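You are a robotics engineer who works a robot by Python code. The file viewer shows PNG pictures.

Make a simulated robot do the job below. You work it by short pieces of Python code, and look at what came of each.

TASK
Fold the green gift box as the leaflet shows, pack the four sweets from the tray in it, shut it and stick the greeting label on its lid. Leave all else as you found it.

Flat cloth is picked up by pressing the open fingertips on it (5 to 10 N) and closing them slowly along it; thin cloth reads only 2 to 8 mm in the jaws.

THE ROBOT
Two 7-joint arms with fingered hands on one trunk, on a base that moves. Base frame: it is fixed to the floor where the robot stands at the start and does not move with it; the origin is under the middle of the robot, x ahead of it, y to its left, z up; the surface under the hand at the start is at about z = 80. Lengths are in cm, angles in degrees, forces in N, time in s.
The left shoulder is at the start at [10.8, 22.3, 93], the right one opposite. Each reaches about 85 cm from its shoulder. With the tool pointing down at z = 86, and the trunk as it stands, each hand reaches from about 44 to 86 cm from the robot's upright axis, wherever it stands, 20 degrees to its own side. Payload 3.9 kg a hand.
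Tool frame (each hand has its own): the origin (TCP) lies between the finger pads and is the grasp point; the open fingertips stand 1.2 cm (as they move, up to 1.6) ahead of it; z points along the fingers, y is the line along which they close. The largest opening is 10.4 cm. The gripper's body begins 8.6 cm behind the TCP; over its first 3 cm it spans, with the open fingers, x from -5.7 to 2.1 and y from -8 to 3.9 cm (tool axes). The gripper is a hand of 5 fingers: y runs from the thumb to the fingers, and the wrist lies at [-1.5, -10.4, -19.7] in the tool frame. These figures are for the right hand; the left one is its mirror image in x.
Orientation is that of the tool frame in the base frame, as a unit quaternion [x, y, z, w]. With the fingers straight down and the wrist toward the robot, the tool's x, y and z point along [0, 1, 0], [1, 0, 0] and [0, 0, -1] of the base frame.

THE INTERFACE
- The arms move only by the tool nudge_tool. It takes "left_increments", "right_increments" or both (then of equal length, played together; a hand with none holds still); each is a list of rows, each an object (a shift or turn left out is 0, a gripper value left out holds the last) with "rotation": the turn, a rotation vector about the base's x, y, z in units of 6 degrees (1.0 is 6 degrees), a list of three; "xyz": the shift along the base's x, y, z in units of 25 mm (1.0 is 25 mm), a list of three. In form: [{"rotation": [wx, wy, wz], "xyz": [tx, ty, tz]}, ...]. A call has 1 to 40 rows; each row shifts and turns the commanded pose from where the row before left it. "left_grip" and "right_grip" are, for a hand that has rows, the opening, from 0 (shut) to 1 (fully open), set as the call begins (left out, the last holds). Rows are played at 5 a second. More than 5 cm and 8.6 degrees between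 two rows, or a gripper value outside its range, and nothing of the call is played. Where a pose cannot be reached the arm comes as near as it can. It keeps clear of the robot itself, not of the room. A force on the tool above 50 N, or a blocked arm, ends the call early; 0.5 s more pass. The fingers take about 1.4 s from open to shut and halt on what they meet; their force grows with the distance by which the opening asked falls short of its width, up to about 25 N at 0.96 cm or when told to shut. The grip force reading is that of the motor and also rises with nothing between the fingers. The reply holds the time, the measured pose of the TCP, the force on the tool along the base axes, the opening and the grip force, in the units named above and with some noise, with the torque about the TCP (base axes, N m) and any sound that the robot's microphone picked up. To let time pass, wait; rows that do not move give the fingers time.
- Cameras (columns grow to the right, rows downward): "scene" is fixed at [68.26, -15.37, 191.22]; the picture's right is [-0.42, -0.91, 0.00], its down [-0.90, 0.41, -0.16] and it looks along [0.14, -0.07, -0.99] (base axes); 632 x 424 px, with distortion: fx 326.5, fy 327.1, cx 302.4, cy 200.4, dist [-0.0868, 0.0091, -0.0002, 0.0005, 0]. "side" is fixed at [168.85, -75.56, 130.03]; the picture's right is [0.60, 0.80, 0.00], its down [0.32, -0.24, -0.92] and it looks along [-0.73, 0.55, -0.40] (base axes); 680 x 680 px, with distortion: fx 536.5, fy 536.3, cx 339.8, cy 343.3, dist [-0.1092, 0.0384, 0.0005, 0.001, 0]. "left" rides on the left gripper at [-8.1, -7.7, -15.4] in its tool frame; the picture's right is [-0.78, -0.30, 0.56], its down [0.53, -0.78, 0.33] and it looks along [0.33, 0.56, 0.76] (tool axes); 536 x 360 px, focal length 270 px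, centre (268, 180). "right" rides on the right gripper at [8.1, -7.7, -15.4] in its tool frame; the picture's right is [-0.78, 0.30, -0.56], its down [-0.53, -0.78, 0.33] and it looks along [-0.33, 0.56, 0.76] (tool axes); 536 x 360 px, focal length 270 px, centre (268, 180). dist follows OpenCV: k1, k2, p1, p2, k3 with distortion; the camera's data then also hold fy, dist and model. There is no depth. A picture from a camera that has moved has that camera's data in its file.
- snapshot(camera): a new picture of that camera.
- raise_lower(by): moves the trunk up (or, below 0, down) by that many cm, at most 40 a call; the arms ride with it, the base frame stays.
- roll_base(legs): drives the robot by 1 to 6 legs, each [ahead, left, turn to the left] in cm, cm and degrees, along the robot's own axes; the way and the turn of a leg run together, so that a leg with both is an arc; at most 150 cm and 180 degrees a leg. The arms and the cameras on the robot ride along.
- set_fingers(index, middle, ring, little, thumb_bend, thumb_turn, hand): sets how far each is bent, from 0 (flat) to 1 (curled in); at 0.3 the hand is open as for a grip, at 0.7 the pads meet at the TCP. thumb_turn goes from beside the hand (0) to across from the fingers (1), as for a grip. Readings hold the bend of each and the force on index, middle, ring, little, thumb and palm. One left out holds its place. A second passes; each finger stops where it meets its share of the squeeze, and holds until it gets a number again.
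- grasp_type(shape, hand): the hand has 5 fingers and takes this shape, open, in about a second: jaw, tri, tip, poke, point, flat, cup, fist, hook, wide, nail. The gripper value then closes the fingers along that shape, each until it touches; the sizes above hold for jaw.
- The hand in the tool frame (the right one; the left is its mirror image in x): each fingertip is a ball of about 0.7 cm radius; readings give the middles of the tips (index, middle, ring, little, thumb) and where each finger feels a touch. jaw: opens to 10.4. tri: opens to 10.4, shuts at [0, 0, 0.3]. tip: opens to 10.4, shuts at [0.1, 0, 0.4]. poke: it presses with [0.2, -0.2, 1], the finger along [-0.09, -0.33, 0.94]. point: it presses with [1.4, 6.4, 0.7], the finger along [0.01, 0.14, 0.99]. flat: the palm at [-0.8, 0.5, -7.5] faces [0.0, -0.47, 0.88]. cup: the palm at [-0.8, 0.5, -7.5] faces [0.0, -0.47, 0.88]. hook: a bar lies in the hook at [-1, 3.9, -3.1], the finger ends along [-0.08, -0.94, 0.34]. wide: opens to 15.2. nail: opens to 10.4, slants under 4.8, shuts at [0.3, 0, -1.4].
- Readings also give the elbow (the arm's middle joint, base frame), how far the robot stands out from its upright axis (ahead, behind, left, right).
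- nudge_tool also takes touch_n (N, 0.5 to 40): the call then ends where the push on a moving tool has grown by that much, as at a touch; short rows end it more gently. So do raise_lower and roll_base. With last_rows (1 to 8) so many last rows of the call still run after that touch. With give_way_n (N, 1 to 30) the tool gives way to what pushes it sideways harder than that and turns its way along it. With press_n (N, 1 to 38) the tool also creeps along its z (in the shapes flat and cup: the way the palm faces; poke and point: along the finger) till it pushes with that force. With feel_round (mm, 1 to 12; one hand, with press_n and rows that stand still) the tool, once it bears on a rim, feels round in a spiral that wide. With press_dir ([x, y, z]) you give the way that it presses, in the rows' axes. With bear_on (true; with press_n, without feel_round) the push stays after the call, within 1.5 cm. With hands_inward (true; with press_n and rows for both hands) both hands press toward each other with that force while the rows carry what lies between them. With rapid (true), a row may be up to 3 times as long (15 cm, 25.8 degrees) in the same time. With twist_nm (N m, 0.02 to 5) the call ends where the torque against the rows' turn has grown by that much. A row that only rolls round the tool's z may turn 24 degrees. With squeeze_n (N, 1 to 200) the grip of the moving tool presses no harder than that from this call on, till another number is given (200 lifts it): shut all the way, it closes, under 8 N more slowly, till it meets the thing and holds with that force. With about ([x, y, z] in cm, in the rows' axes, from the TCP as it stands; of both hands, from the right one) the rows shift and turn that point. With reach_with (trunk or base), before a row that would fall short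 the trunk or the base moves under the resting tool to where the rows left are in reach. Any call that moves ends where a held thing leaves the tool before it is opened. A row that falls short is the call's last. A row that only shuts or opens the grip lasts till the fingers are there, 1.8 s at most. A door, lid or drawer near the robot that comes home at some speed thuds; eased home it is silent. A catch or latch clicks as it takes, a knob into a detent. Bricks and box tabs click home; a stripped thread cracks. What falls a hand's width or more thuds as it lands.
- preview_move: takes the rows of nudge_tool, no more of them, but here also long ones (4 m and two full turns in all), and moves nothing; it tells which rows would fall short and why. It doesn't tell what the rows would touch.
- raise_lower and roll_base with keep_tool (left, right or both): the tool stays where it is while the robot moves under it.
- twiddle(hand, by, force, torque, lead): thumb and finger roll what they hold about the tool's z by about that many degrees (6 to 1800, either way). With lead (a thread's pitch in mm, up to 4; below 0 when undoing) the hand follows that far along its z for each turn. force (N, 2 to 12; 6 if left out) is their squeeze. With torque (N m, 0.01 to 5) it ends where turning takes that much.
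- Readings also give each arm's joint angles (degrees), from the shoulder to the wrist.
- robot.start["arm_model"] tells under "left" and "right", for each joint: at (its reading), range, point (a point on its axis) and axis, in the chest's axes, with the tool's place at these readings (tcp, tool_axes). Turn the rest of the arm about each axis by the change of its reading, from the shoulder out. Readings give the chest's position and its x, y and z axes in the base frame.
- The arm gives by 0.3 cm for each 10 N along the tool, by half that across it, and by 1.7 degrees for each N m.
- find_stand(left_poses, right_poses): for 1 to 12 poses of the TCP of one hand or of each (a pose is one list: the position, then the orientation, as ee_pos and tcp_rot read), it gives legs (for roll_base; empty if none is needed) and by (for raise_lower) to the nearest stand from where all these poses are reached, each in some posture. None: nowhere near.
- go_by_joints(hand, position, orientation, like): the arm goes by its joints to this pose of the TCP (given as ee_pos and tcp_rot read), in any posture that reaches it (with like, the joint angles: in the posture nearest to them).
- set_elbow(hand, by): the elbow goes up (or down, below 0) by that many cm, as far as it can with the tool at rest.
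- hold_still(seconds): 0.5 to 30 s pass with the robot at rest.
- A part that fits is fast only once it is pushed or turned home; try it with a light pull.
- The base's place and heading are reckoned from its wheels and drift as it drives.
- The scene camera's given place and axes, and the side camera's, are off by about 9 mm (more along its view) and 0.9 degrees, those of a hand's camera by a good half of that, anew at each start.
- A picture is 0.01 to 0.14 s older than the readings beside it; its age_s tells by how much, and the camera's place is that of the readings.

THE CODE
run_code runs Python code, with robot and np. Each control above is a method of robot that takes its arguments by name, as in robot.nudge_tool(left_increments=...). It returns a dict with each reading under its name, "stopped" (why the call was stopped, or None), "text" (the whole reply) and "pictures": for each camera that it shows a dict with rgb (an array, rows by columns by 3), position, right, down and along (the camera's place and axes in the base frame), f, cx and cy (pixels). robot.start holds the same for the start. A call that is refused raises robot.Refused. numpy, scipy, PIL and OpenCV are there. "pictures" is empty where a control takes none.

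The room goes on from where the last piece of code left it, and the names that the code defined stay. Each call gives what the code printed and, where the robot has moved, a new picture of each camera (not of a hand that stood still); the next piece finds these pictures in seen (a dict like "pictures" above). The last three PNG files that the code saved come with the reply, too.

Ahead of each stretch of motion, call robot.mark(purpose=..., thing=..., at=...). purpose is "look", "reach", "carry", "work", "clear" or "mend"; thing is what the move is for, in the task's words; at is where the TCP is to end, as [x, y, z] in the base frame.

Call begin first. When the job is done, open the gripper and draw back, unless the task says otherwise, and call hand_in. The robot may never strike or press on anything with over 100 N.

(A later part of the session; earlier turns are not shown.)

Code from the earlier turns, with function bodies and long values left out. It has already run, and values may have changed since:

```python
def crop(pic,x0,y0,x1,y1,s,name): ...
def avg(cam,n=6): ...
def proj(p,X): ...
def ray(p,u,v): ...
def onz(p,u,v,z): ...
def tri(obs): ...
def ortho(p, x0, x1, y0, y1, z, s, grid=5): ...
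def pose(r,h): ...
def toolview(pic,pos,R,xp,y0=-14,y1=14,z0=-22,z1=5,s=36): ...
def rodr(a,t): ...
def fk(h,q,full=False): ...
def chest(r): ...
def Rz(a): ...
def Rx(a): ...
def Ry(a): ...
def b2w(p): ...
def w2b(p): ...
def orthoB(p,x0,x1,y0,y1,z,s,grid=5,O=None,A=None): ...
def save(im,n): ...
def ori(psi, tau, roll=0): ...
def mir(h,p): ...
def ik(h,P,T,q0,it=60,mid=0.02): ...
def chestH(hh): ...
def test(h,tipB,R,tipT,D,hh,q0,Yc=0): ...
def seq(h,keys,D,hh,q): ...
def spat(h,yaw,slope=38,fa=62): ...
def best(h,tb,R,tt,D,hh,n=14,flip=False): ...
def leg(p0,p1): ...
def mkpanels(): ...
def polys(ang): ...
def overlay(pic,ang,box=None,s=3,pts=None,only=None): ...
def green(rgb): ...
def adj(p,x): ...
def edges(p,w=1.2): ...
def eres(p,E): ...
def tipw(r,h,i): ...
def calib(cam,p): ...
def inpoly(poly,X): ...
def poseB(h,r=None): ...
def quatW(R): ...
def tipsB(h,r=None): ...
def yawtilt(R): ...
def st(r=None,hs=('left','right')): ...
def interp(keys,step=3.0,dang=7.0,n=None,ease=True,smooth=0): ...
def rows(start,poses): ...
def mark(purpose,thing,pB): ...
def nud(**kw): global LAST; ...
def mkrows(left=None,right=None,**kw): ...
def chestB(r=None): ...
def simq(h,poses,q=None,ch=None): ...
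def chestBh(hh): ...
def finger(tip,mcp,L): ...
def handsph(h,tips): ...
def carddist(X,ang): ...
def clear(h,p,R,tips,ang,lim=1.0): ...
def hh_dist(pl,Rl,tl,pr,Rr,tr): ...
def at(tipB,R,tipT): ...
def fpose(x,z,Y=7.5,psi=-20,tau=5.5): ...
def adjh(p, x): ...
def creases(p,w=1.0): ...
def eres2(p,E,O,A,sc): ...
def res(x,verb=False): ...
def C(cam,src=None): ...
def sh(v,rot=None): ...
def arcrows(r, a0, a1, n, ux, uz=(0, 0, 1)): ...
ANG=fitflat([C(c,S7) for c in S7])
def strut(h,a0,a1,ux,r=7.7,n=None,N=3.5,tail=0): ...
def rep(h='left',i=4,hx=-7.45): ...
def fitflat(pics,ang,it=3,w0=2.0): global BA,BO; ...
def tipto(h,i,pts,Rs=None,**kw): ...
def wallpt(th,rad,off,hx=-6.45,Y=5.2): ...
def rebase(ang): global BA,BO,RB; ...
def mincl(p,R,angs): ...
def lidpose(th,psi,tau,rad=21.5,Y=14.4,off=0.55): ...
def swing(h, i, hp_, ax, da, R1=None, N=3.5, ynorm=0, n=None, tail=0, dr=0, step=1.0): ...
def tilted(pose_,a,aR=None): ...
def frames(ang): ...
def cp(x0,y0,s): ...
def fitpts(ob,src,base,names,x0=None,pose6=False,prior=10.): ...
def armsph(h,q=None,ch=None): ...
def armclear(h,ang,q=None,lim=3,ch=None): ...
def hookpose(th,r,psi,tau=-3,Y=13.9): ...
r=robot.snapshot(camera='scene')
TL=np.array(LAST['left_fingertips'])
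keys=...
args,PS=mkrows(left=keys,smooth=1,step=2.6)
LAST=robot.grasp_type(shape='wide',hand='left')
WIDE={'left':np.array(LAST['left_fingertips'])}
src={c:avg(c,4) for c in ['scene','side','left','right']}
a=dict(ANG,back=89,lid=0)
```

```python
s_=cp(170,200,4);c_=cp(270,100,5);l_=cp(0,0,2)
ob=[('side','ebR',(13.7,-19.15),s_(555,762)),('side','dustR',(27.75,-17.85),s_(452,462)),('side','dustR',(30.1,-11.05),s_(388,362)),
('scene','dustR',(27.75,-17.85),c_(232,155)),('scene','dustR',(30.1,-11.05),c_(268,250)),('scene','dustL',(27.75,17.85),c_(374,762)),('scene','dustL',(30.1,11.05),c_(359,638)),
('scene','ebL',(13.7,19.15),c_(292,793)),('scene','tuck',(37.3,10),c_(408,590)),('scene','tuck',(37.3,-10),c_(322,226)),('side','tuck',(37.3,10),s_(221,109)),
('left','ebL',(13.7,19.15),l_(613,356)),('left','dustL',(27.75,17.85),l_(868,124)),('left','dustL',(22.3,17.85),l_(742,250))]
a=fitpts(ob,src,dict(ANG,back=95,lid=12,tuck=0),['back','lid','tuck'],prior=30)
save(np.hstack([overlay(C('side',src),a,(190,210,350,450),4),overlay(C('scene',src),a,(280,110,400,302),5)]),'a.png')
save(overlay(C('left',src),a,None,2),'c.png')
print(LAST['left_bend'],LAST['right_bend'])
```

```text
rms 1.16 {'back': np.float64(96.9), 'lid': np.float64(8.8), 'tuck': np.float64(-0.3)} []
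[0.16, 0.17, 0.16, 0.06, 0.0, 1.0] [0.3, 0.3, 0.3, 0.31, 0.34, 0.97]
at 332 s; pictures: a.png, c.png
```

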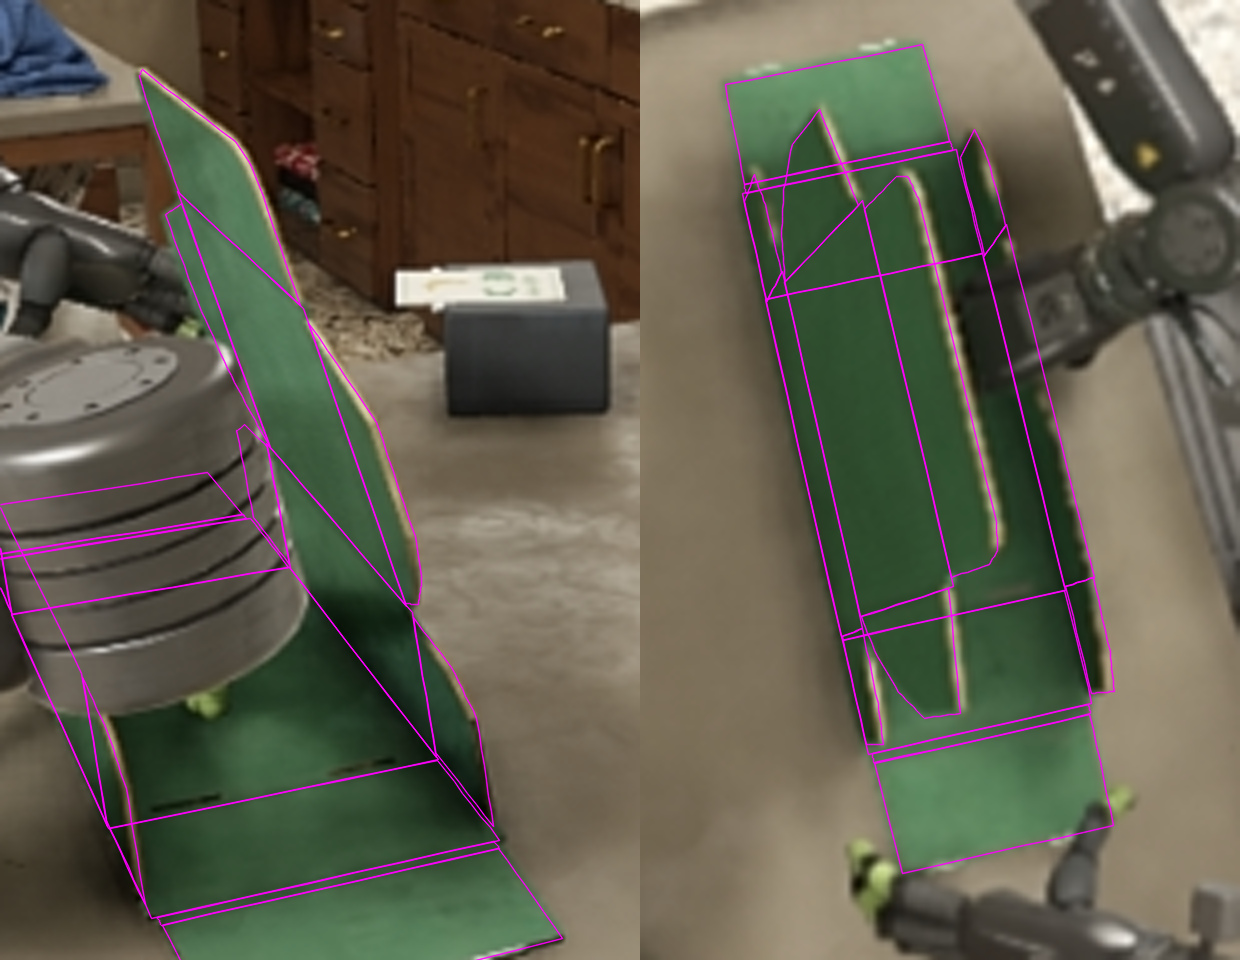

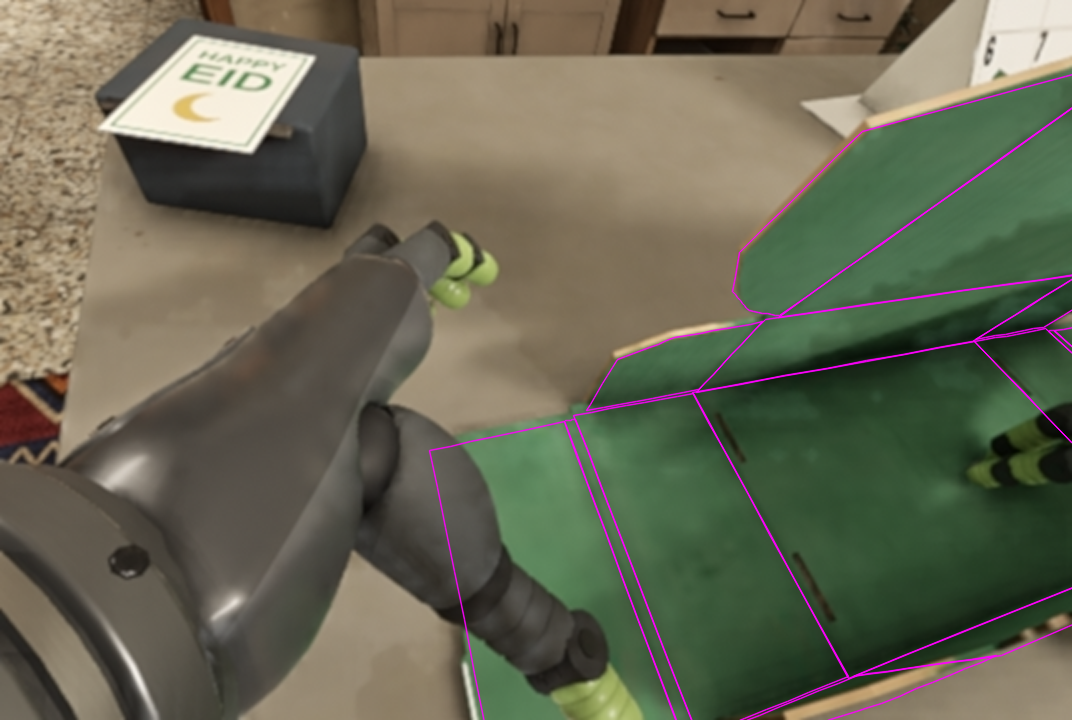

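```python
ANG.update(back=96.9,lid=8.8)
R45=ori(0,0,-45);ti=WIDE['left'][0]
keys=[at([4.2,21,12.2],R45,ti),at([3.6,16.5,12.6],R45,ti),at([4.2,14.6,12.6],R45,ti),at([9.6,14.5,12.4],R45,ti)]
args,PS=mkrows(left=keys,smooth=1,step=2.0)
for (p,R),q in zip(PS['left'],simq('left',PS['left'])):
    print(np.round(p,1),q,clear('left',p,R,WIDE['left'],ANG,0.8),armclear('left',ANG,q[0]),hh_dist(p,R,WIDE['left'],*poseB('right'),np.array(LAST['right_fingertips'])))
```

```text
[ 1.  24.4  8.4] ([117, 83, -93, 115, 109, -43, 41], 0.0, 0) [] [] (21.5, 'th3', 'cam')
[-0.2 23.4  9.1] ([115, 84, -89, 118, 107, -43, 45], 0.0, 0) [] [] (19.9, 'th3', 'cam')
[-1.6 22.2  9.8] ([113, 85, -86, 122, 105, -44, 49], 0.0, 0) [] [] (18.2, 'th3', 'cam')
[-2.9 20.9 10.4] ([112, 85, -83, 125, 102, -45, 54], 0.0, 0) [] [] (16.5, 'th3', 'cam')
[-3.8 19.3 10.9] ([111, 84, -80, 128, 100, -46, 59], 0.0, 0) [] [] (14.7, 'th3', 'cam')
[-4.2 17.5 11.1] ([110, 82, -79, 130, 95, -46, 65], 0.0, 0) [] [] (12.8, 'th3', 'cam')
[-4.  15.6 11.2] ([109, 79, -77, 131, 91, -47, 70], 0.0, 0) ['idx2/dustL 0.4', 'idx3/dustL 0.5'] [] (11.1, 'th3', 'cam')
[-3.1 14.3 11.2] ([108, 76, -76, 130, 88, -47, 73], 0.0, 0) ['idx1/dustL 0.1', 'idx2/dustL -0.5', 'idx3/dustL -0.4', 'mid1/dustL 0.6', 'mid2/dustL -0.4', 'mid3/dustL -0.3'] [] (10.4, 'th3', 'cam')
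[-1.4 13.9 11.2] ([107, 73, -75, 127, 87, -48, 73], 0.0, 0) ['idx1/dustL -1.0', 'idx2/dustL -0.6', 'idx3/dustL 0.2', 'mid1/dustL -0.1', 'mid2/dustL -0.1', 'mid3/dustL -0.0', 'ring2/dustL 0.8', 'ring3/dustL 0.6'] [] (10.8, 'th3', 'cam')
[ 0.3 13.9 11.1] ([105, 71, -74, 124, 87, -48, 71], 0.0, 0) ['idx1/dustL -0.7', 'mid1/dustL 0.7', 'palm/dustL 0.3'] [] (11.8, 'th3', 'cam')
[ 1.6 13.9 11.1] ([104, 69, -73, 121, 88, -48, 70], 0.0, 0) ['idx1/dustL -0.1', 'palm/dustL -0.3'] [] (12.5, 'th3', 'cam')
at 332 s; pictures: none, as the robot has not moved
```

```python
mark('mend','back wall of the green gift box',keys[-1][0])
nud(**args);st()
src={c:avg(c,3) for c in ['scene','side','left']}
a=dict(ANG,back=77,lid=3)
save(np.hstack([overlay(C('side',src),a,(200,210,360,450),4),overlay(C('scene',src),a,(270,110,390,302),5)]),'a.png')
save(overlay(C('left',src),a,None,2),'c.png')
```

```text
t 336.4 stopped: None
  left tcp [ 1.69 13.83 11.04] ori [0.1, 0.0, -45.1] F [-1.4 -0.  -0.4] w 15.16 ff [0.1, 0.4, 0.0, 0.1, 0.1, 0.0] idx [ 9.89 14.45 12.52] th [-6.72 14.91 12.06] q [120, 70, -95, 121, 89, -39, 70]
  right tcp [-7.26 -2.83  1.29] ori [7.5, 0.4, -0.2] F [ 0.3 -1.1 18.6] w 9.59 ff [0.0, 18.6, 0.1, 0.0, 0.0, 0.1] idx [-1.44 -1.47  1.06] th [-13.26  -3.58   1.18] q [118, 24, -95, 132, 62, -91, 102]
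  * ['left_touch: [-, [1.18, 9.36, -2.89], -, -, -]', 'right_still pressing with: 18', 'right_touch: [-, [-0.88, 6.2, 1.08], -, -, -]', "left joints allow a turn about the tool's z of: [20.0, -150.0]"]
at 342 s; pictures: scene, left, side, a.png, c.png
```

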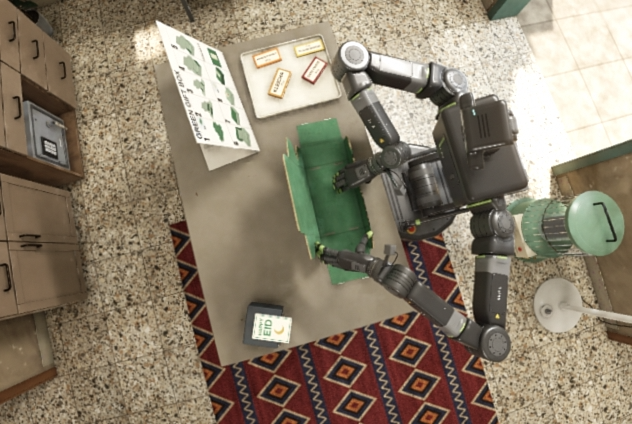

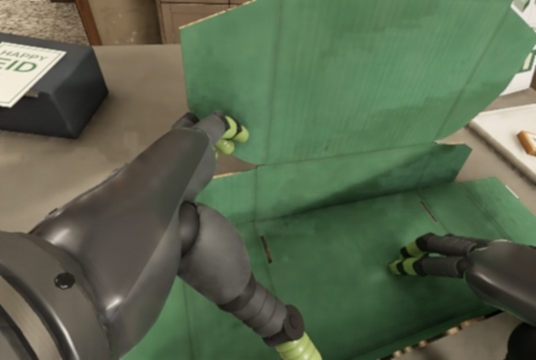

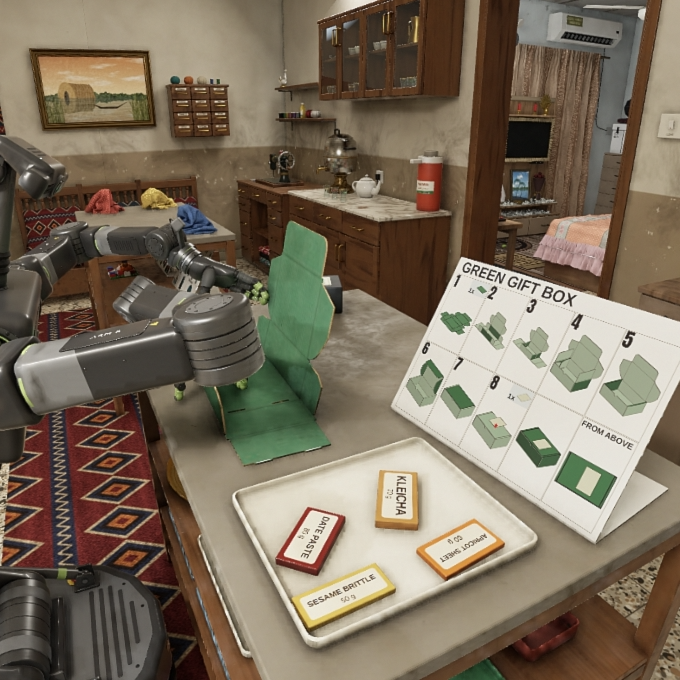

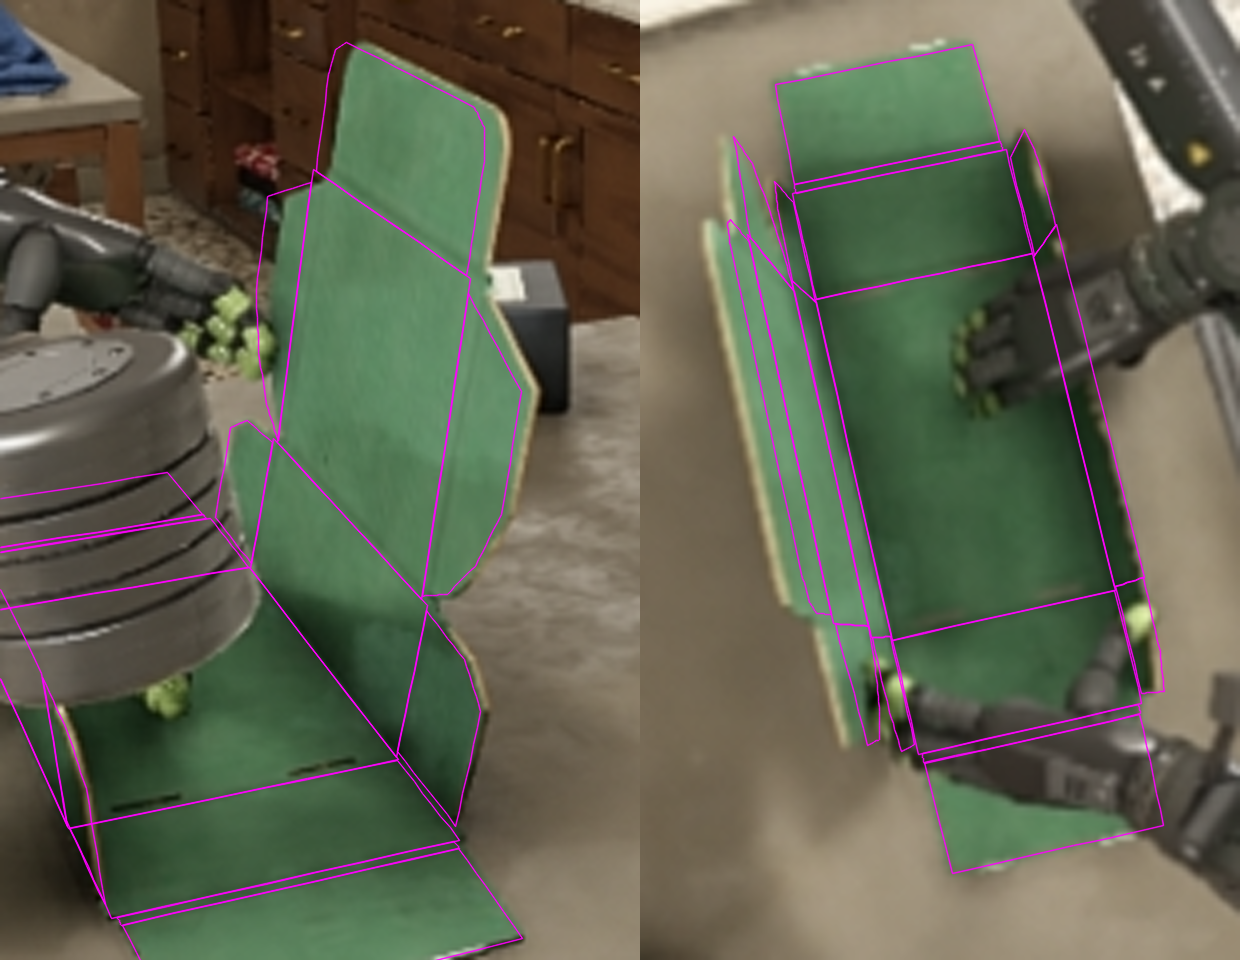

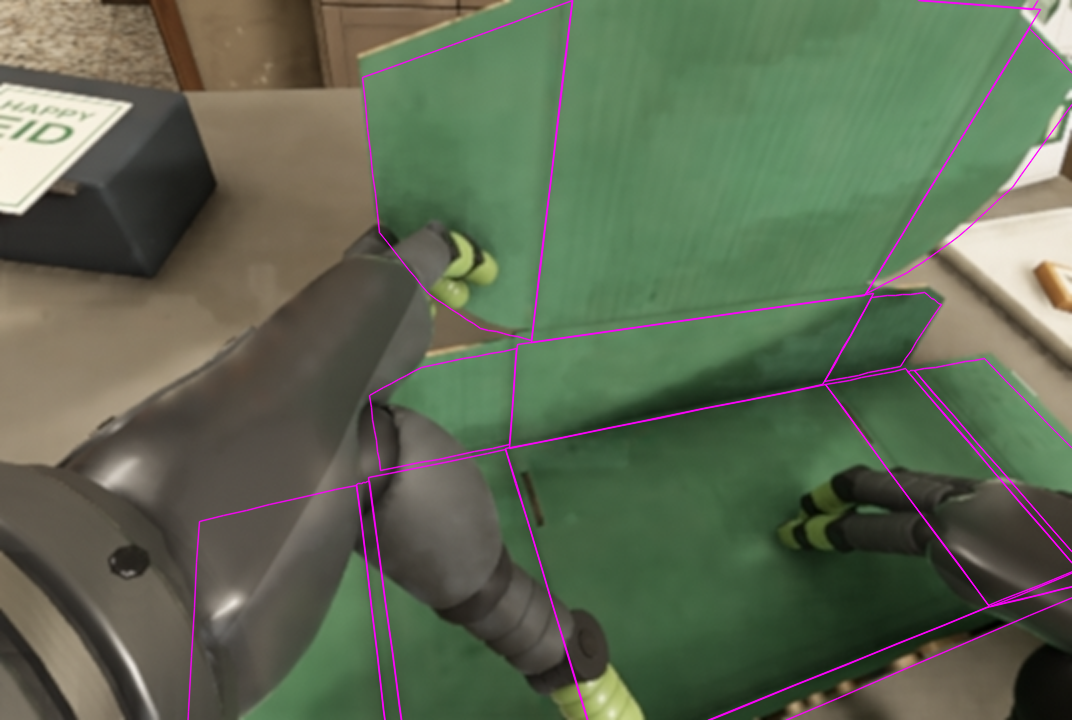

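```python
ANG.update(back=86,lid=6)
Rp=lambda psi:ori(psi,0,-45)
keys=[at([7.0,16.0,12.3],Rp(0),ti),at([6.5,20.5,10.5],Rp(-6),ti),at([8.6,21.8,6.5],Rp(-13),ti),at([9.6,20.0,4.9],Rp(-15),ti),at([9.5,17.0,4.8],Rp(-15),ti),at([6.9,16.9,4.8],Rp(-11),ti),at([6.7,16.8,4.8],Rp(0),ti)]
args,PS=mkrows(left=keys,step=2.0,dang=5.5)
for (p,R),q in zip(PS['left'],simq('left',PS['left'])):
    T=p+WIDE['left']@R.T
    print(np.round(T[0],1),np.round(T[4],1),q,clear('left',p,R,WIDE['left'],ANG,0.6),armclear('left',ANG,q[0]))
```

```text
[ 8.9 14.9 12.3] [-7.4 15.3 12. ] ([117, 71, -91, 122, 90, -42, 70], 0.0, 0) ['idx1/dustL -0.4', 'idx2/dustL -0.9', 'idx3/dustL -0.3', 'mid1/dustL 0.2', 'mid2/dustL -0.1', 'mid3/dustL -0.0'] []
[ 7.3 15.8 12.3] [-9.  16.3 11.9] ([115, 74, -88, 125, 91, -43, 69], 0.0, 0) ['idx2/dustL 0.1', 'idx3/dustL 0.1', 'mid2/dustL 0.6', 'mid3/dustL 0.4'] []
[ 6.9 17.2 11.8] [-9.4 18.1 11.4] ([112, 77, -85, 124, 96, -43, 61], 0.0, 0) [] []
[ 6.7 18.7 11.2] [-9.5 20.2 10.8] ([109, 79, -83, 122, 102, -43, 51], 0.0, 0) [] []
[ 6.5 20.2 10.6] [-9.6 22.2 10.2] ([105, 81, -81, 119, 108, -44, 42], 0.0, 0) [] []
[ 7.1 20.9  9.3] [-9.  23.6  9. ] ([102, 81, -79, 116, 113, -44, 34], 0.0, 0) [] []
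[ 7.9 21.3  7.9] [-8.  24.8  7.5] ([98, 79, -78, 111, 118, -45, 25], 0.0, 0) [] []
[ 8.6 21.7  6.4] [-7.1 25.8  6.1] ([94, 78, -76, 107, 121, -46, 18], 0.0, 0) [] []
[ 9.4 20.4  5.2] [-6.3 24.9  4.8] ([91, 75, -74, 106, 120, -46, 17], 0.0, 0) [] []
[ 9.6 18.6  4.9] [-6.1 23.2  4.5] ([90, 73, -73, 107, 117, -45, 20], 0.0, 0) ['idx2/ebL 0.5', 'idx3/ebL 0.6'] []
[ 9.3 17.   4.8] [-6.4 21.5  4.4] ([89, 72, -72, 109, 113, -44, 25], 0.0, 0) ['idx2/ebL -0.1', 'idx3/ebL 0.3'] []
[ 7.5 16.9  4.8] [-8.3 20.7  4.4] ([88, 75, -72, 115, 108, -41, 32], 0.0, 0) ['idx2/ebL -0.3', 'idx3/ebL -0.2', 'mid2/ebL -1.0', 'mid3/ebL -0.8', 'ring2/ebL 0.3', 'ring3/ebL -0.8'] []
[ 6.9 16.9  4.8] [-9.2 19.5  4.4] ([88, 77, -72, 120, 99, -38, 44], 0.0, 0) ['idx2/ebL 0.4', 'idx3/ebL 0.4', 'mid2/ebL -0.2', 'mid3/ebL -0.0', 'ring3/ebL 0.0', 'th2/efL 0.2', 'th3/efL 0.1'] []
[ 6.8 16.8  4.8] [-9.5 18.   4.4] ([88, 77, -73, 125, 87, -37, 59], 0.0, 0) ['idx3/ebL 0.5', 'mid2/ebL 0.1', 'mid3/ebL 0.3', 'ring3/ebL 0.3', 'th2/efL -0.9', 'th3/efL -0.7'] []
[ 6.7 16.8  4.8] [-9.6 17.2  4.4] ([87, 77, -72, 127, 80, -37, 66], 0.0, 0) ['idx3/ebL 0.6', 'mid2/ebL 0.3', 'mid3/ebL 0.4', 'ring3/ebL 0.5', 'th2/efL -0.8', 'th3/efL -0.6'] []
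at 342 s; pictures: none, as the robot has not moved
```

```python
keys=[at([7.0,16.0,12.3],Rp(0),ti),at([6.5,20.5,10.5],Rp(-6),ti),at([8.8,21.8,6.5],Rp(-13),ti),at([9.9,20.0,4.8],Rp(-15),ti),at([9.8,17.0,4.6],Rp(-15),ti),at([6.6,16.9,4.6],Rp(-11),ti),at([6.3,16.8,4.6],Rp(-3.5),ti)]
args,PS=mkrows(left=keys,step=2.0,dang=5.5)
mark('reach','left ears of the green gift box',keys[-1][0])
nud(**args);st()
src={c:avg(c,2) for c in ['scene','left']}
a=dict(ANG,ebL=25)
save(overlay(C('scene',src),a,(290,190,410,300),7),'a.png')
save(overlay(C('left',src),a,None,2),'c.png')
```

```text
t 346.0 stopped: None
  left tcp [-2.01 17.06  3.35] ori [-4.8, 0.5, -44.8] F [0.8 9.7 1.4] w 15.19 ff [0.7, 0.1, 0.0, 0.0, 8.6, 0.0] idx [ 6.27 17.04  4.85] th [-10.25  19.07   4.16] q [114, 79, -103, 125, 93, -30, 53]
  right tcp [-7.2  -2.84  1.37] ori [7.4, 0.4, -0.2] F [-0.2 -3.  19.4] w 9.48 ff [0.0, 19.6, 0.0, 0.0, 0.0, 0.0] idx [-1.37 -1.5   1.14] th [-13.2   -3.59   1.26] q [118, 24, -94, 132, 62, -91, 102]
  * ['left_touch: [[-0.78, 6.74, -3.64], -, -, -, [0.12, -6.91, -1.97]]', 'right_still pressing with: 18', 'right_touch: [-, [-0.91, 5.77, 1.18], -, -, -]', "left joints allow a turn about the tool's z of: [0.0, -170.0]"]
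at 348 s; pictures: scene, right, left, side, a.png, c.png
```

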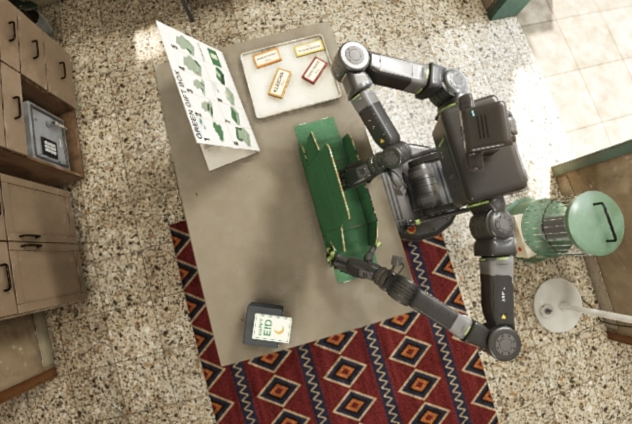

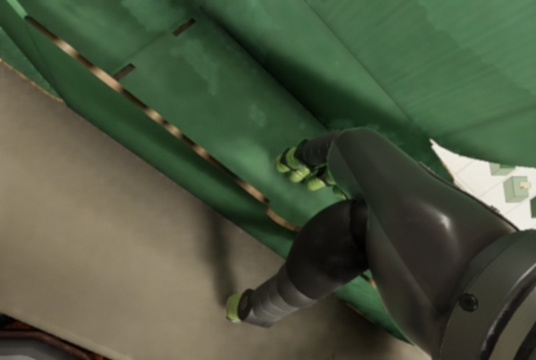

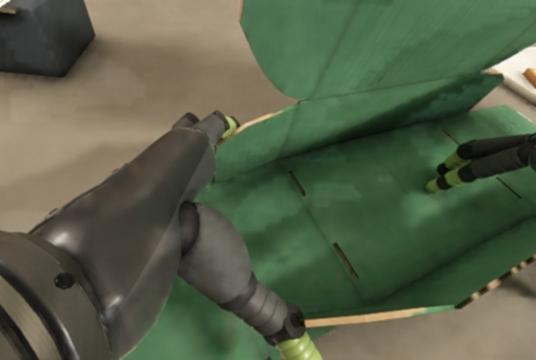

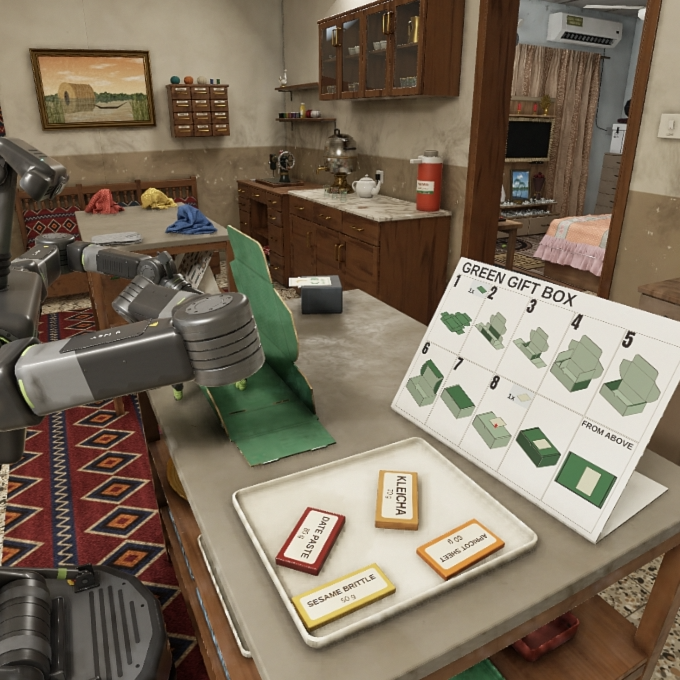

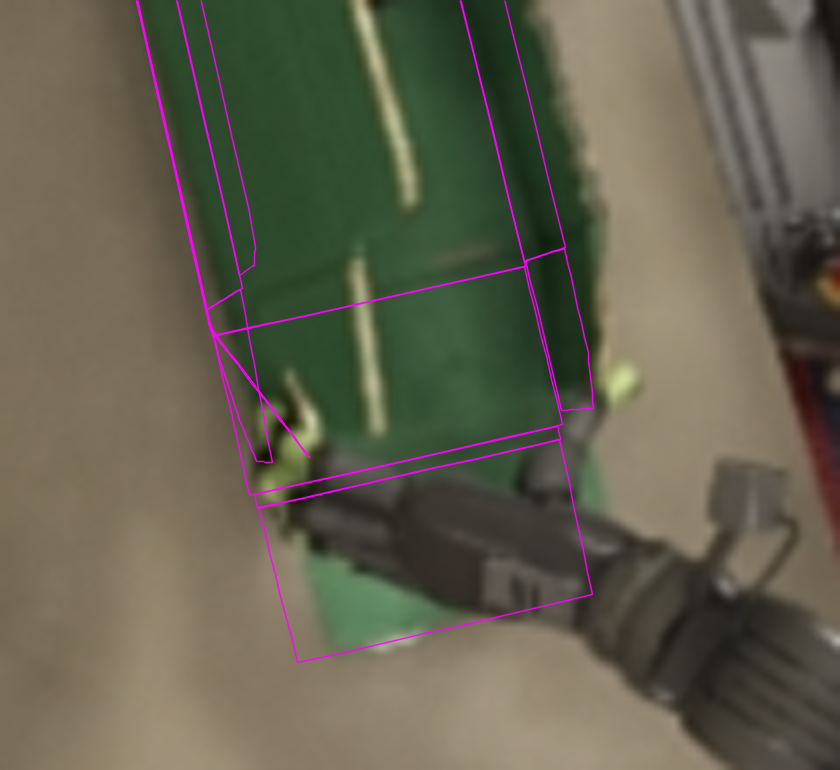

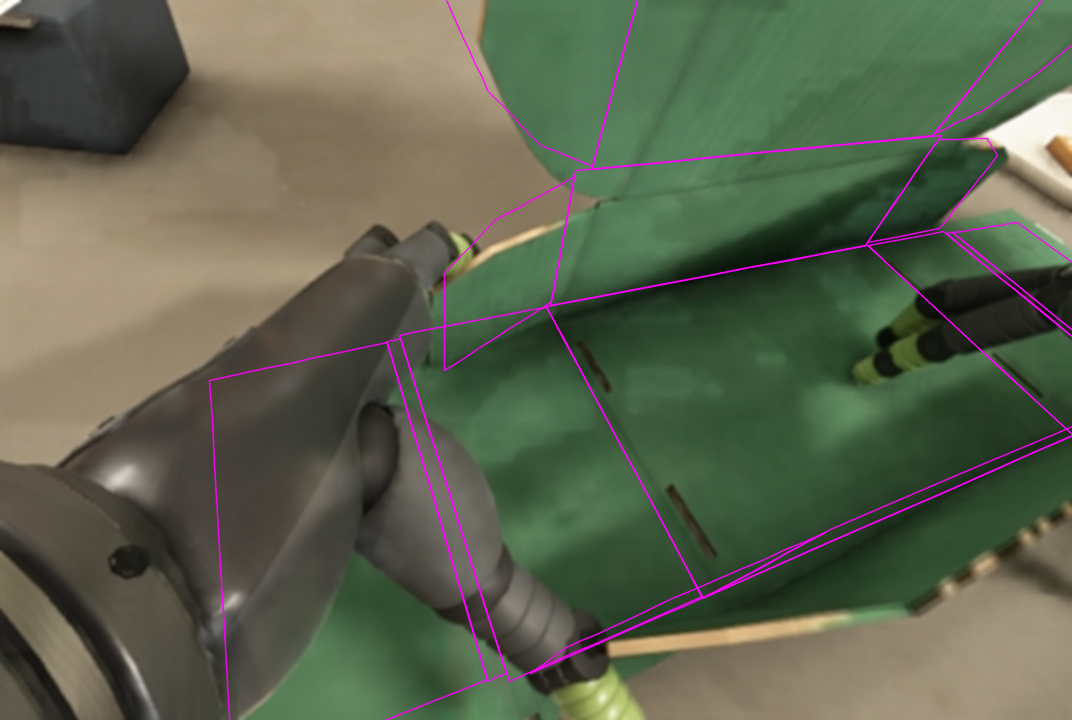

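```python
src={c:avg(c,3) for c in ['scene','side','left','right']}
save(np.hstack([overlay(C('side',src),None,(170,210,350,470),4),overlay(C('scene',src),None,(280,100,410,308),5)]),'a.png')
save(np.vstack([overlay(C('left',src),None,None,2),overlay(C('right',src),None,None,2)]),'c.png')
```

```text
at 354 s; pictures: a.png, c.png
```

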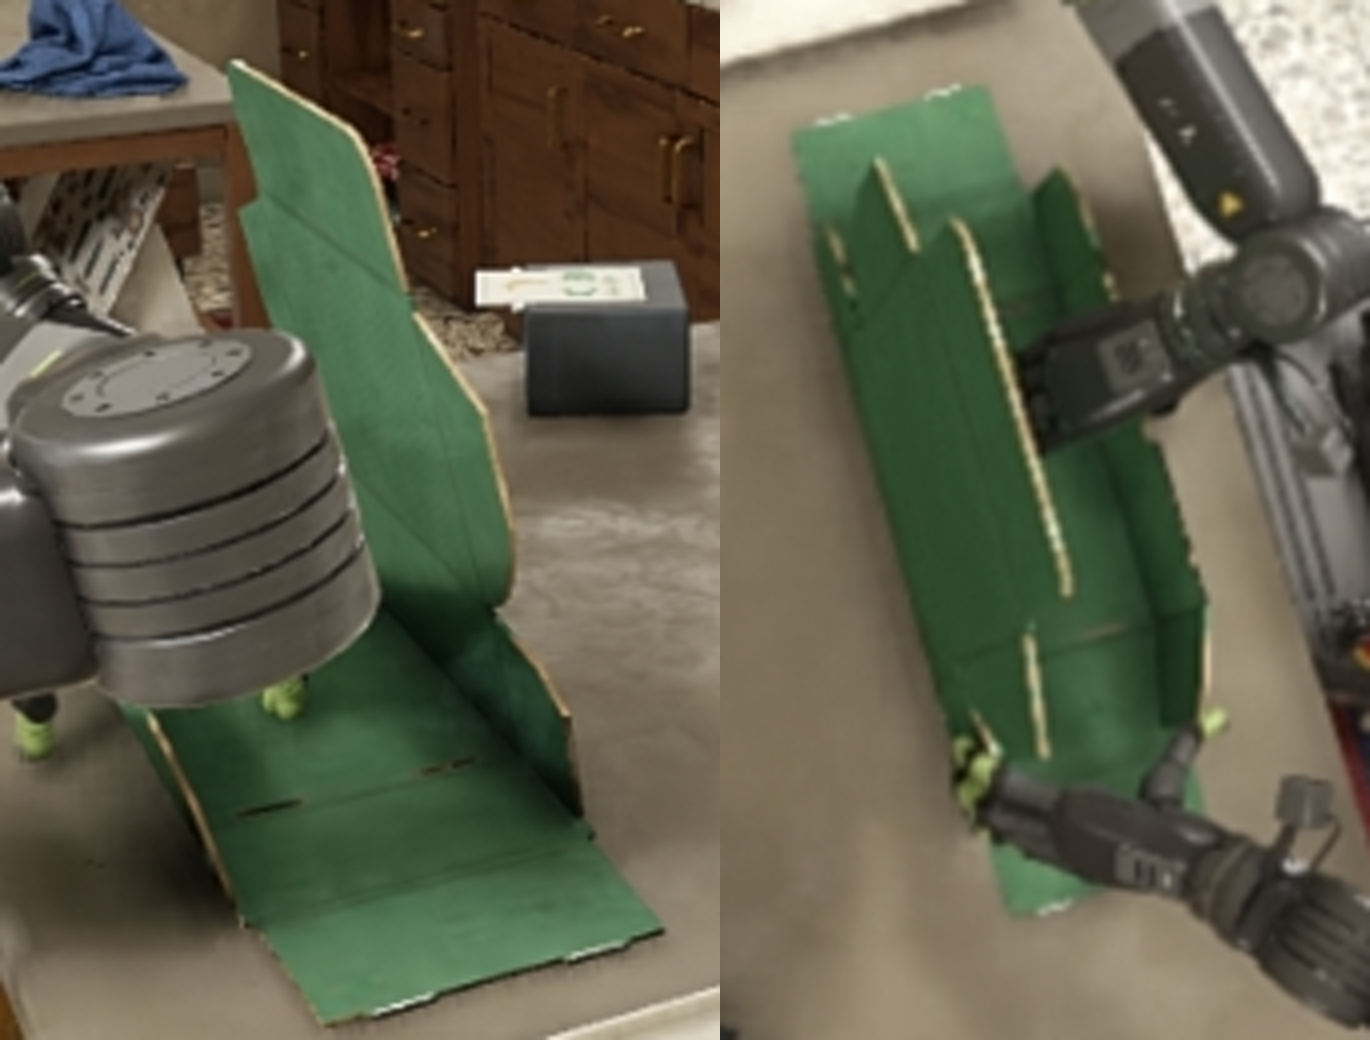

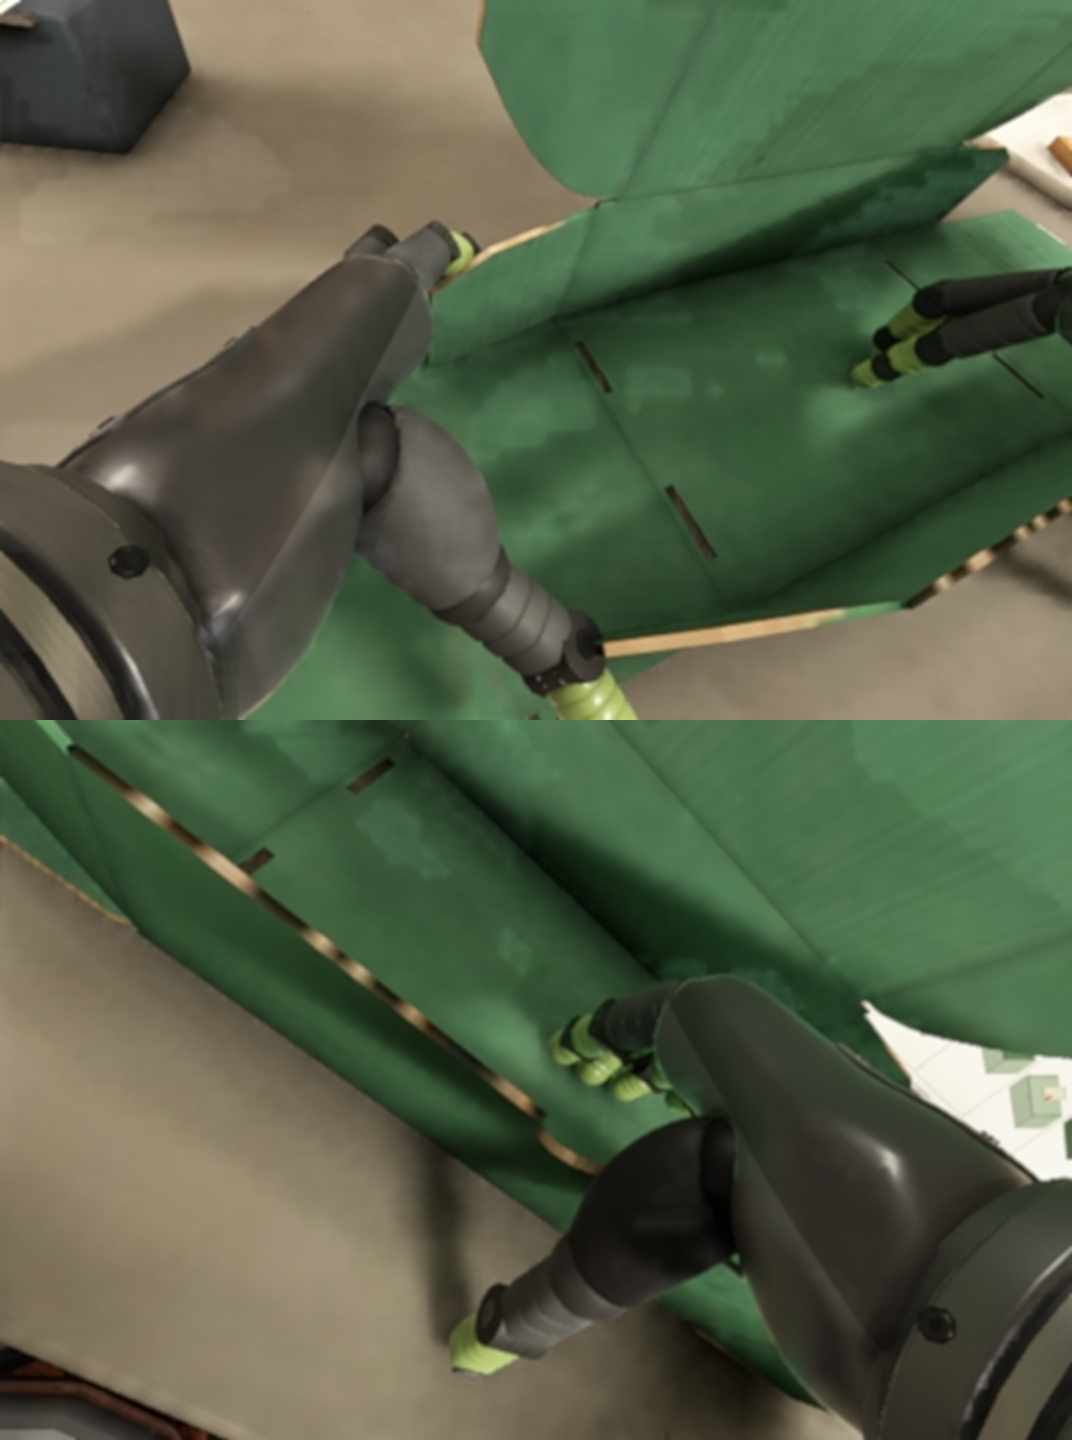

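```python
s_=cp(170,210,4);c0=cp(280,100,5);c_=lambda u,v:c0(u-720,v);l_=cp(0,0,2);r_=lambda u,v:l_(u,v-720)
ob=[('side','inR',(7.25,-28),s_(664,931)),('side','inR',(-7.25,-28),s_(326,1022)),('side','ebR',(13.7,-19.15),s_(568,714)),('side','dustR',(27.75,-17.85),s_(486,412)),('side','dustR',(30.1,-11.05),s_(416,314)),('side','tuck',(37.3,10),s_(235,61)),
('scene','inR',(7.25,-28),c_(792,132)),('scene','inR',(-7.25,-28),c_(988,85)),('scene','inL',(7.25,28),c_(1012,914)),('scene','dustR',(27.75,-17.85),c_(878,158)),('scene','dustR',(30.1,-11.05),c_(916,250)),('scene','dustL',(27.75,17.85),c_(1045,757)),('scene','dustL',(30.1,11.05),c_(1029,633)),
('scene','efR',(-8.1,-19.15),c_(1030,195)),('scene','efR',(-13.7,-19.15),c_(1060,168)),('scene','front',(-15.5,11.8),c_(1204,603)),('scene','efL',(-8.1,19.15),c_(1163,727)),
('left','front',(-15.5,11.8),l_(908,604)),('left','efL',(-13.7,19.15),l_(603,650)),('left','back',(15.55,11.8),l_(598,204)),('left','ebL',(8.1,19.15),l_(428,366)),('left','inR',(7.25,-28),l_(1012,210)),('left','ebR',(13.7,-19.15),l_(1006,152)),
('left','base',(5.45,11.5),l_(578,343)),('left','base',(2.75,11.5),l_(609,392)),('left','base',(-2.75,11.5),l_(669,487)),('left','base',(-5.45,11.5),l_(714,556)),
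('right','front',(-15.5,11.8),r_(72,750)),('right','base',(5.45,11.5),r_(392,764)),('right','base',(2.75,11.5),r_(350,790)),('right','base',(-2.75,11.5),r_(270,854)),('right','base',(-7.8,12.05),r_(134,926))]
a=fitpts(ob,src,dict(ANG,front=75,efL=20,ebL=15,back=97),['dx','dy','yaw','front','back','lid','efL','ebL'],prior=30)
save(np.hstack([overlay(C('side',src),a,(170,210,350,470),4),overlay(C('scene',src),a,(280,100,410,308),5)]),'a.png')
save(np.vstack([overlay(C('left',src),a,None,2),overlay(C('right',src),a,None,2)]),'c.png')
```

```text
rms 1.69 {'dx': np.float64(-0.6), 'dy': np.float64(-0.3), 'yaw': np.float64(2.9), 'front': np.float64(76.9), 'back': np.float64(95.2), 'lid': np.float64(6.3), 'efL': np.float64(16.0), 'ebL': np.float64(7.3)} []
at 354 s; pictures: a.png, c.png
```

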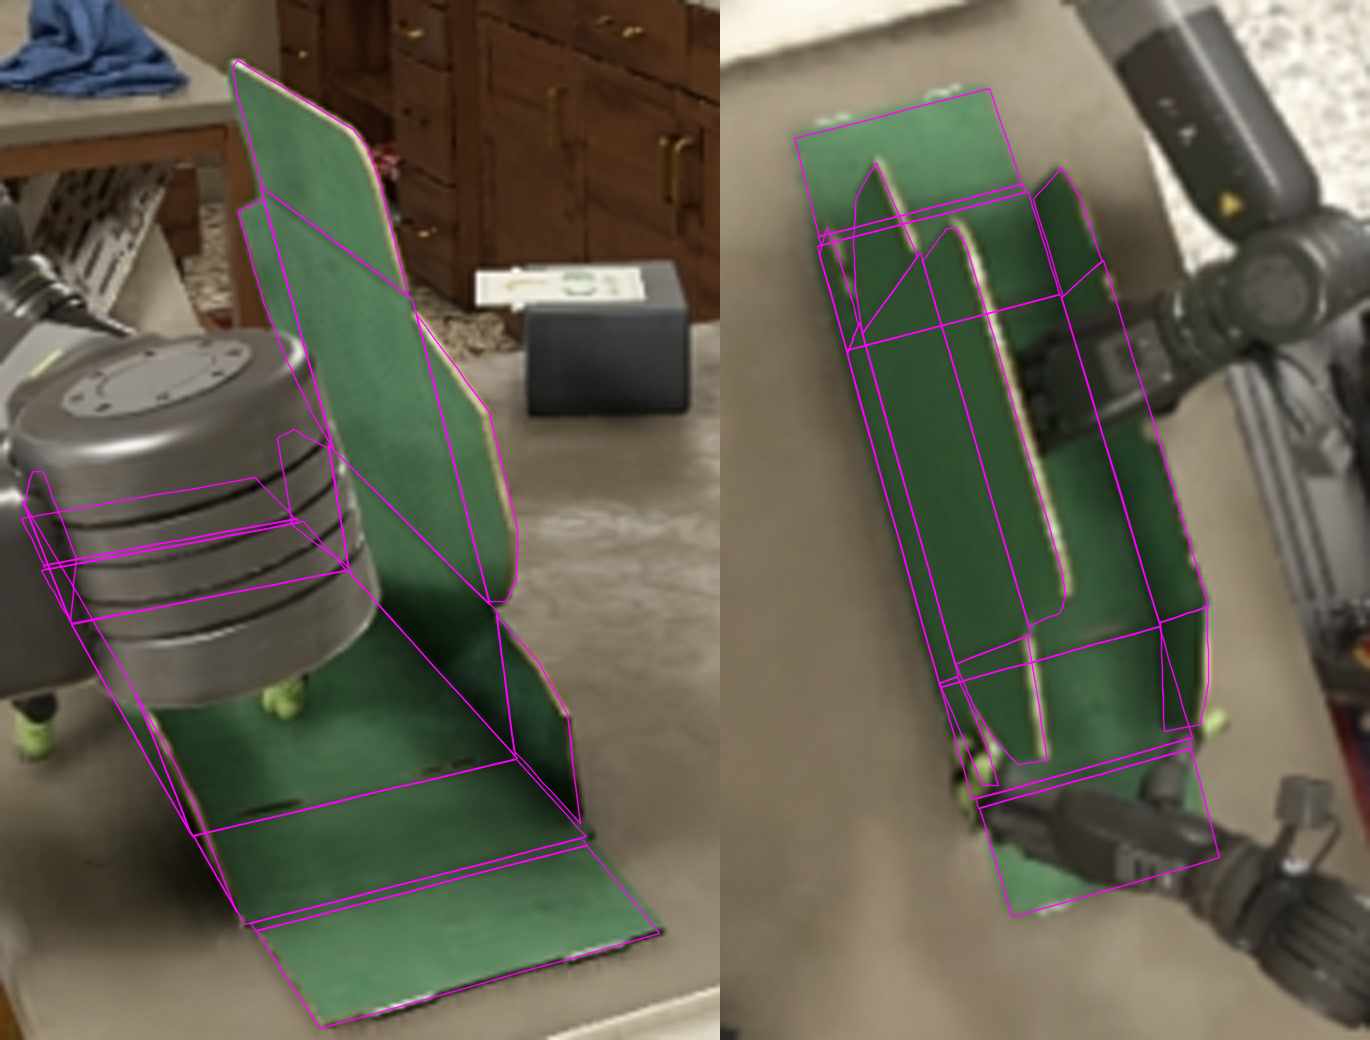

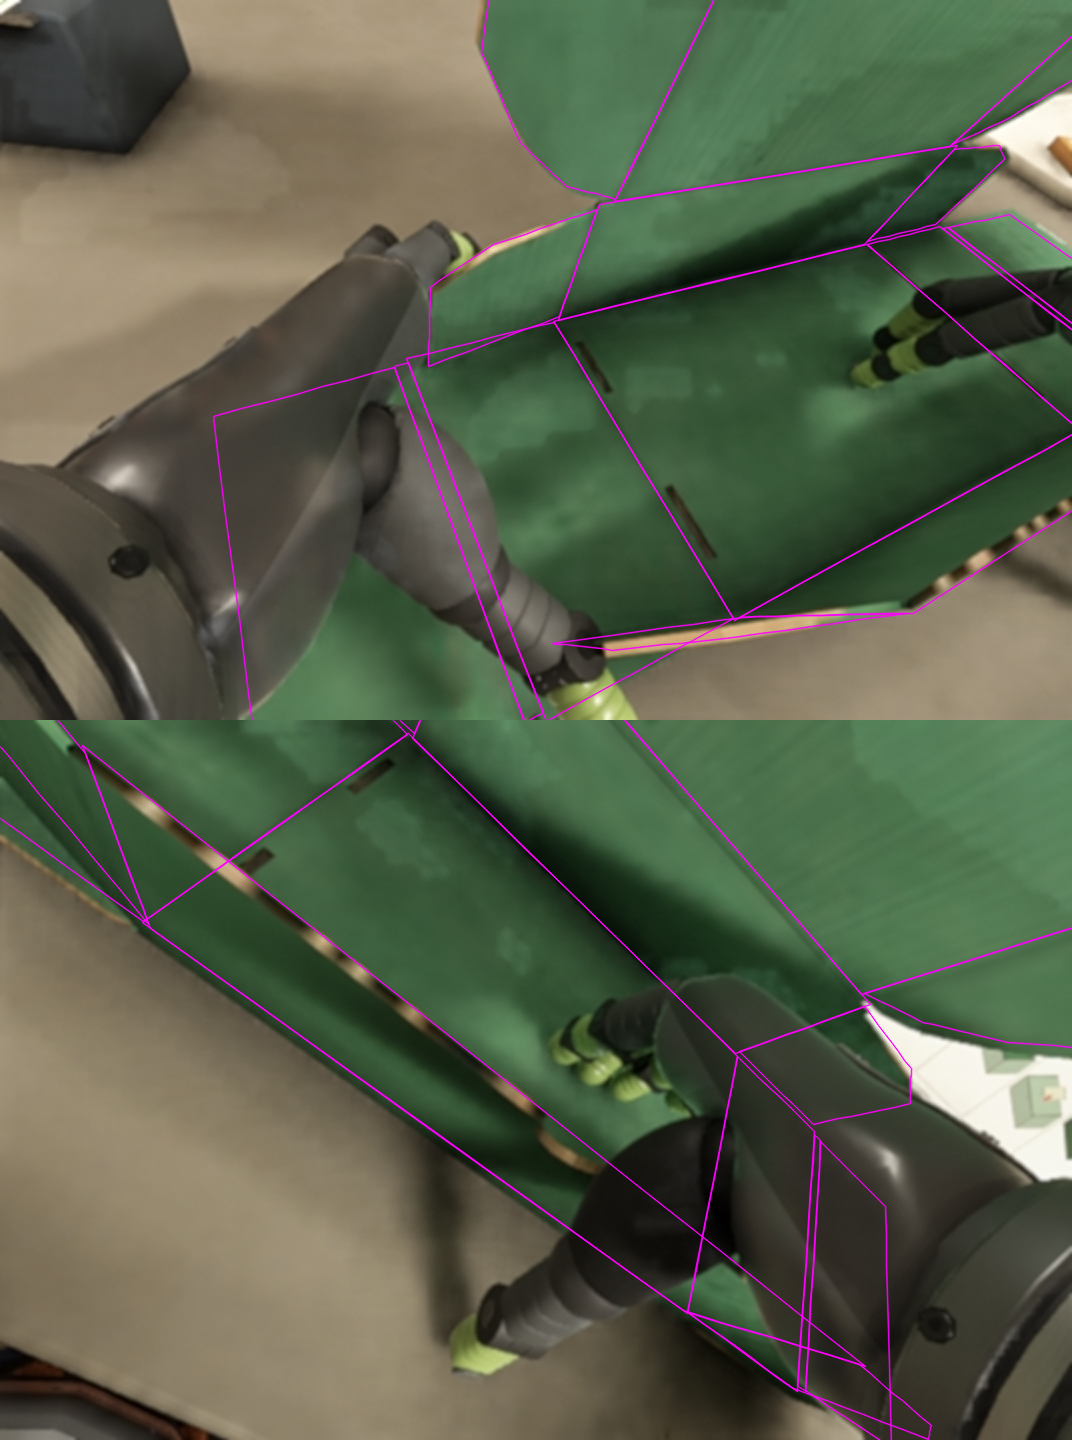

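```python
ANG.update(dx=-0.6,dy=-0.3,yaw=2.9);rebase(ANG);ANG.update(front=87,back=86,lid=5)
p,R=poseB('left');print(p,yawtilt(R),tipsB('left').round(1))
keys=[(p+[0.7,0.5,0.1],ori(-7,0,-45)),(np.array([0.2,17.7,3.8]),ori(-5,0,-45)),(np.array([0.2,17.3,4.0]),ori(-3,0,-45))]
mark('work','left ears of the green gift box',keys[-1][0])
nud(left_increments=rows((p,R),keys),left_grip=0.66,squeeze_n=10);st()
print(LAST['left_fingertips'],LAST['left_bend'])
src={c:avg(c,2) for c in ['scene','left']}
a=dict(ANG,ebL=20,efL=20,back=93,front=93)
save(overlay(C('scene',src),a,(290,190,410,300),7),'a.png')
save(overlay(C('left',src),a,None,2),'c.png')
```

```text
[-0.52646407 17.40705613  3.35      ] [-7.7, 0.5, -44.8] [[ 7.7 17.   4.9]
 [ 7.9 18.   3.5]
 [ 8.1 19.5  2.6]
 [ 7.9 22.2  2.8]
 [-8.7 19.8  4.2]]
t 355.8 stopped: None
  left tcp [ 0.54 16.95  4.  ] ori [-2.4, 0.8, -44.8] F [3.2 2.4 2. ] w 12.38 ff [1.7, 3.6, 0.0, 0.1, 1.3, 0.0] idx [ 7.37 16.58  4.7 ] th [-5.79 17.41  3.98] q [115, 78, -102, 127, 80, -31, 69]
  right tcp [-7.   -2.27  1.43] ori [4.4, 0.2, -0.1] F [-4.4 -2.7 19.6] w 10.12 ff [0.0, 19.6, 0.0, 0.1, 0.0, 0.0] idx [-1.11 -1.23  1.19] th [-12.93  -2.72   1.25] q [118, 24, -94, 132, 62, -91, 103]
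  * ['left_touch: [[-0.6, 6.16, -0.23], [1.1, 6.19, 0.04], -, -, [-0.21, -5.64, -0.03]]', 'right_still pressing with: 18', 'right_touch: [-, [-0.92, 6.22, 1.11], -, -, -]', "left joints allow a turn about the tool's z of: [10.0, -160.0]"]
[[-0.55, 6.84, -0.37], [1.09, 6.7, -0.08], [2.81, 7.02, -0.74], [4.32, 5.99, -2.16], [0.15, -6.35, -0.18]] [0.26, 0.26, 0.23, 0.27, 0.03, 1.0]
at 357 s; pictures: scene, right, left, side, a.png, c.png
```

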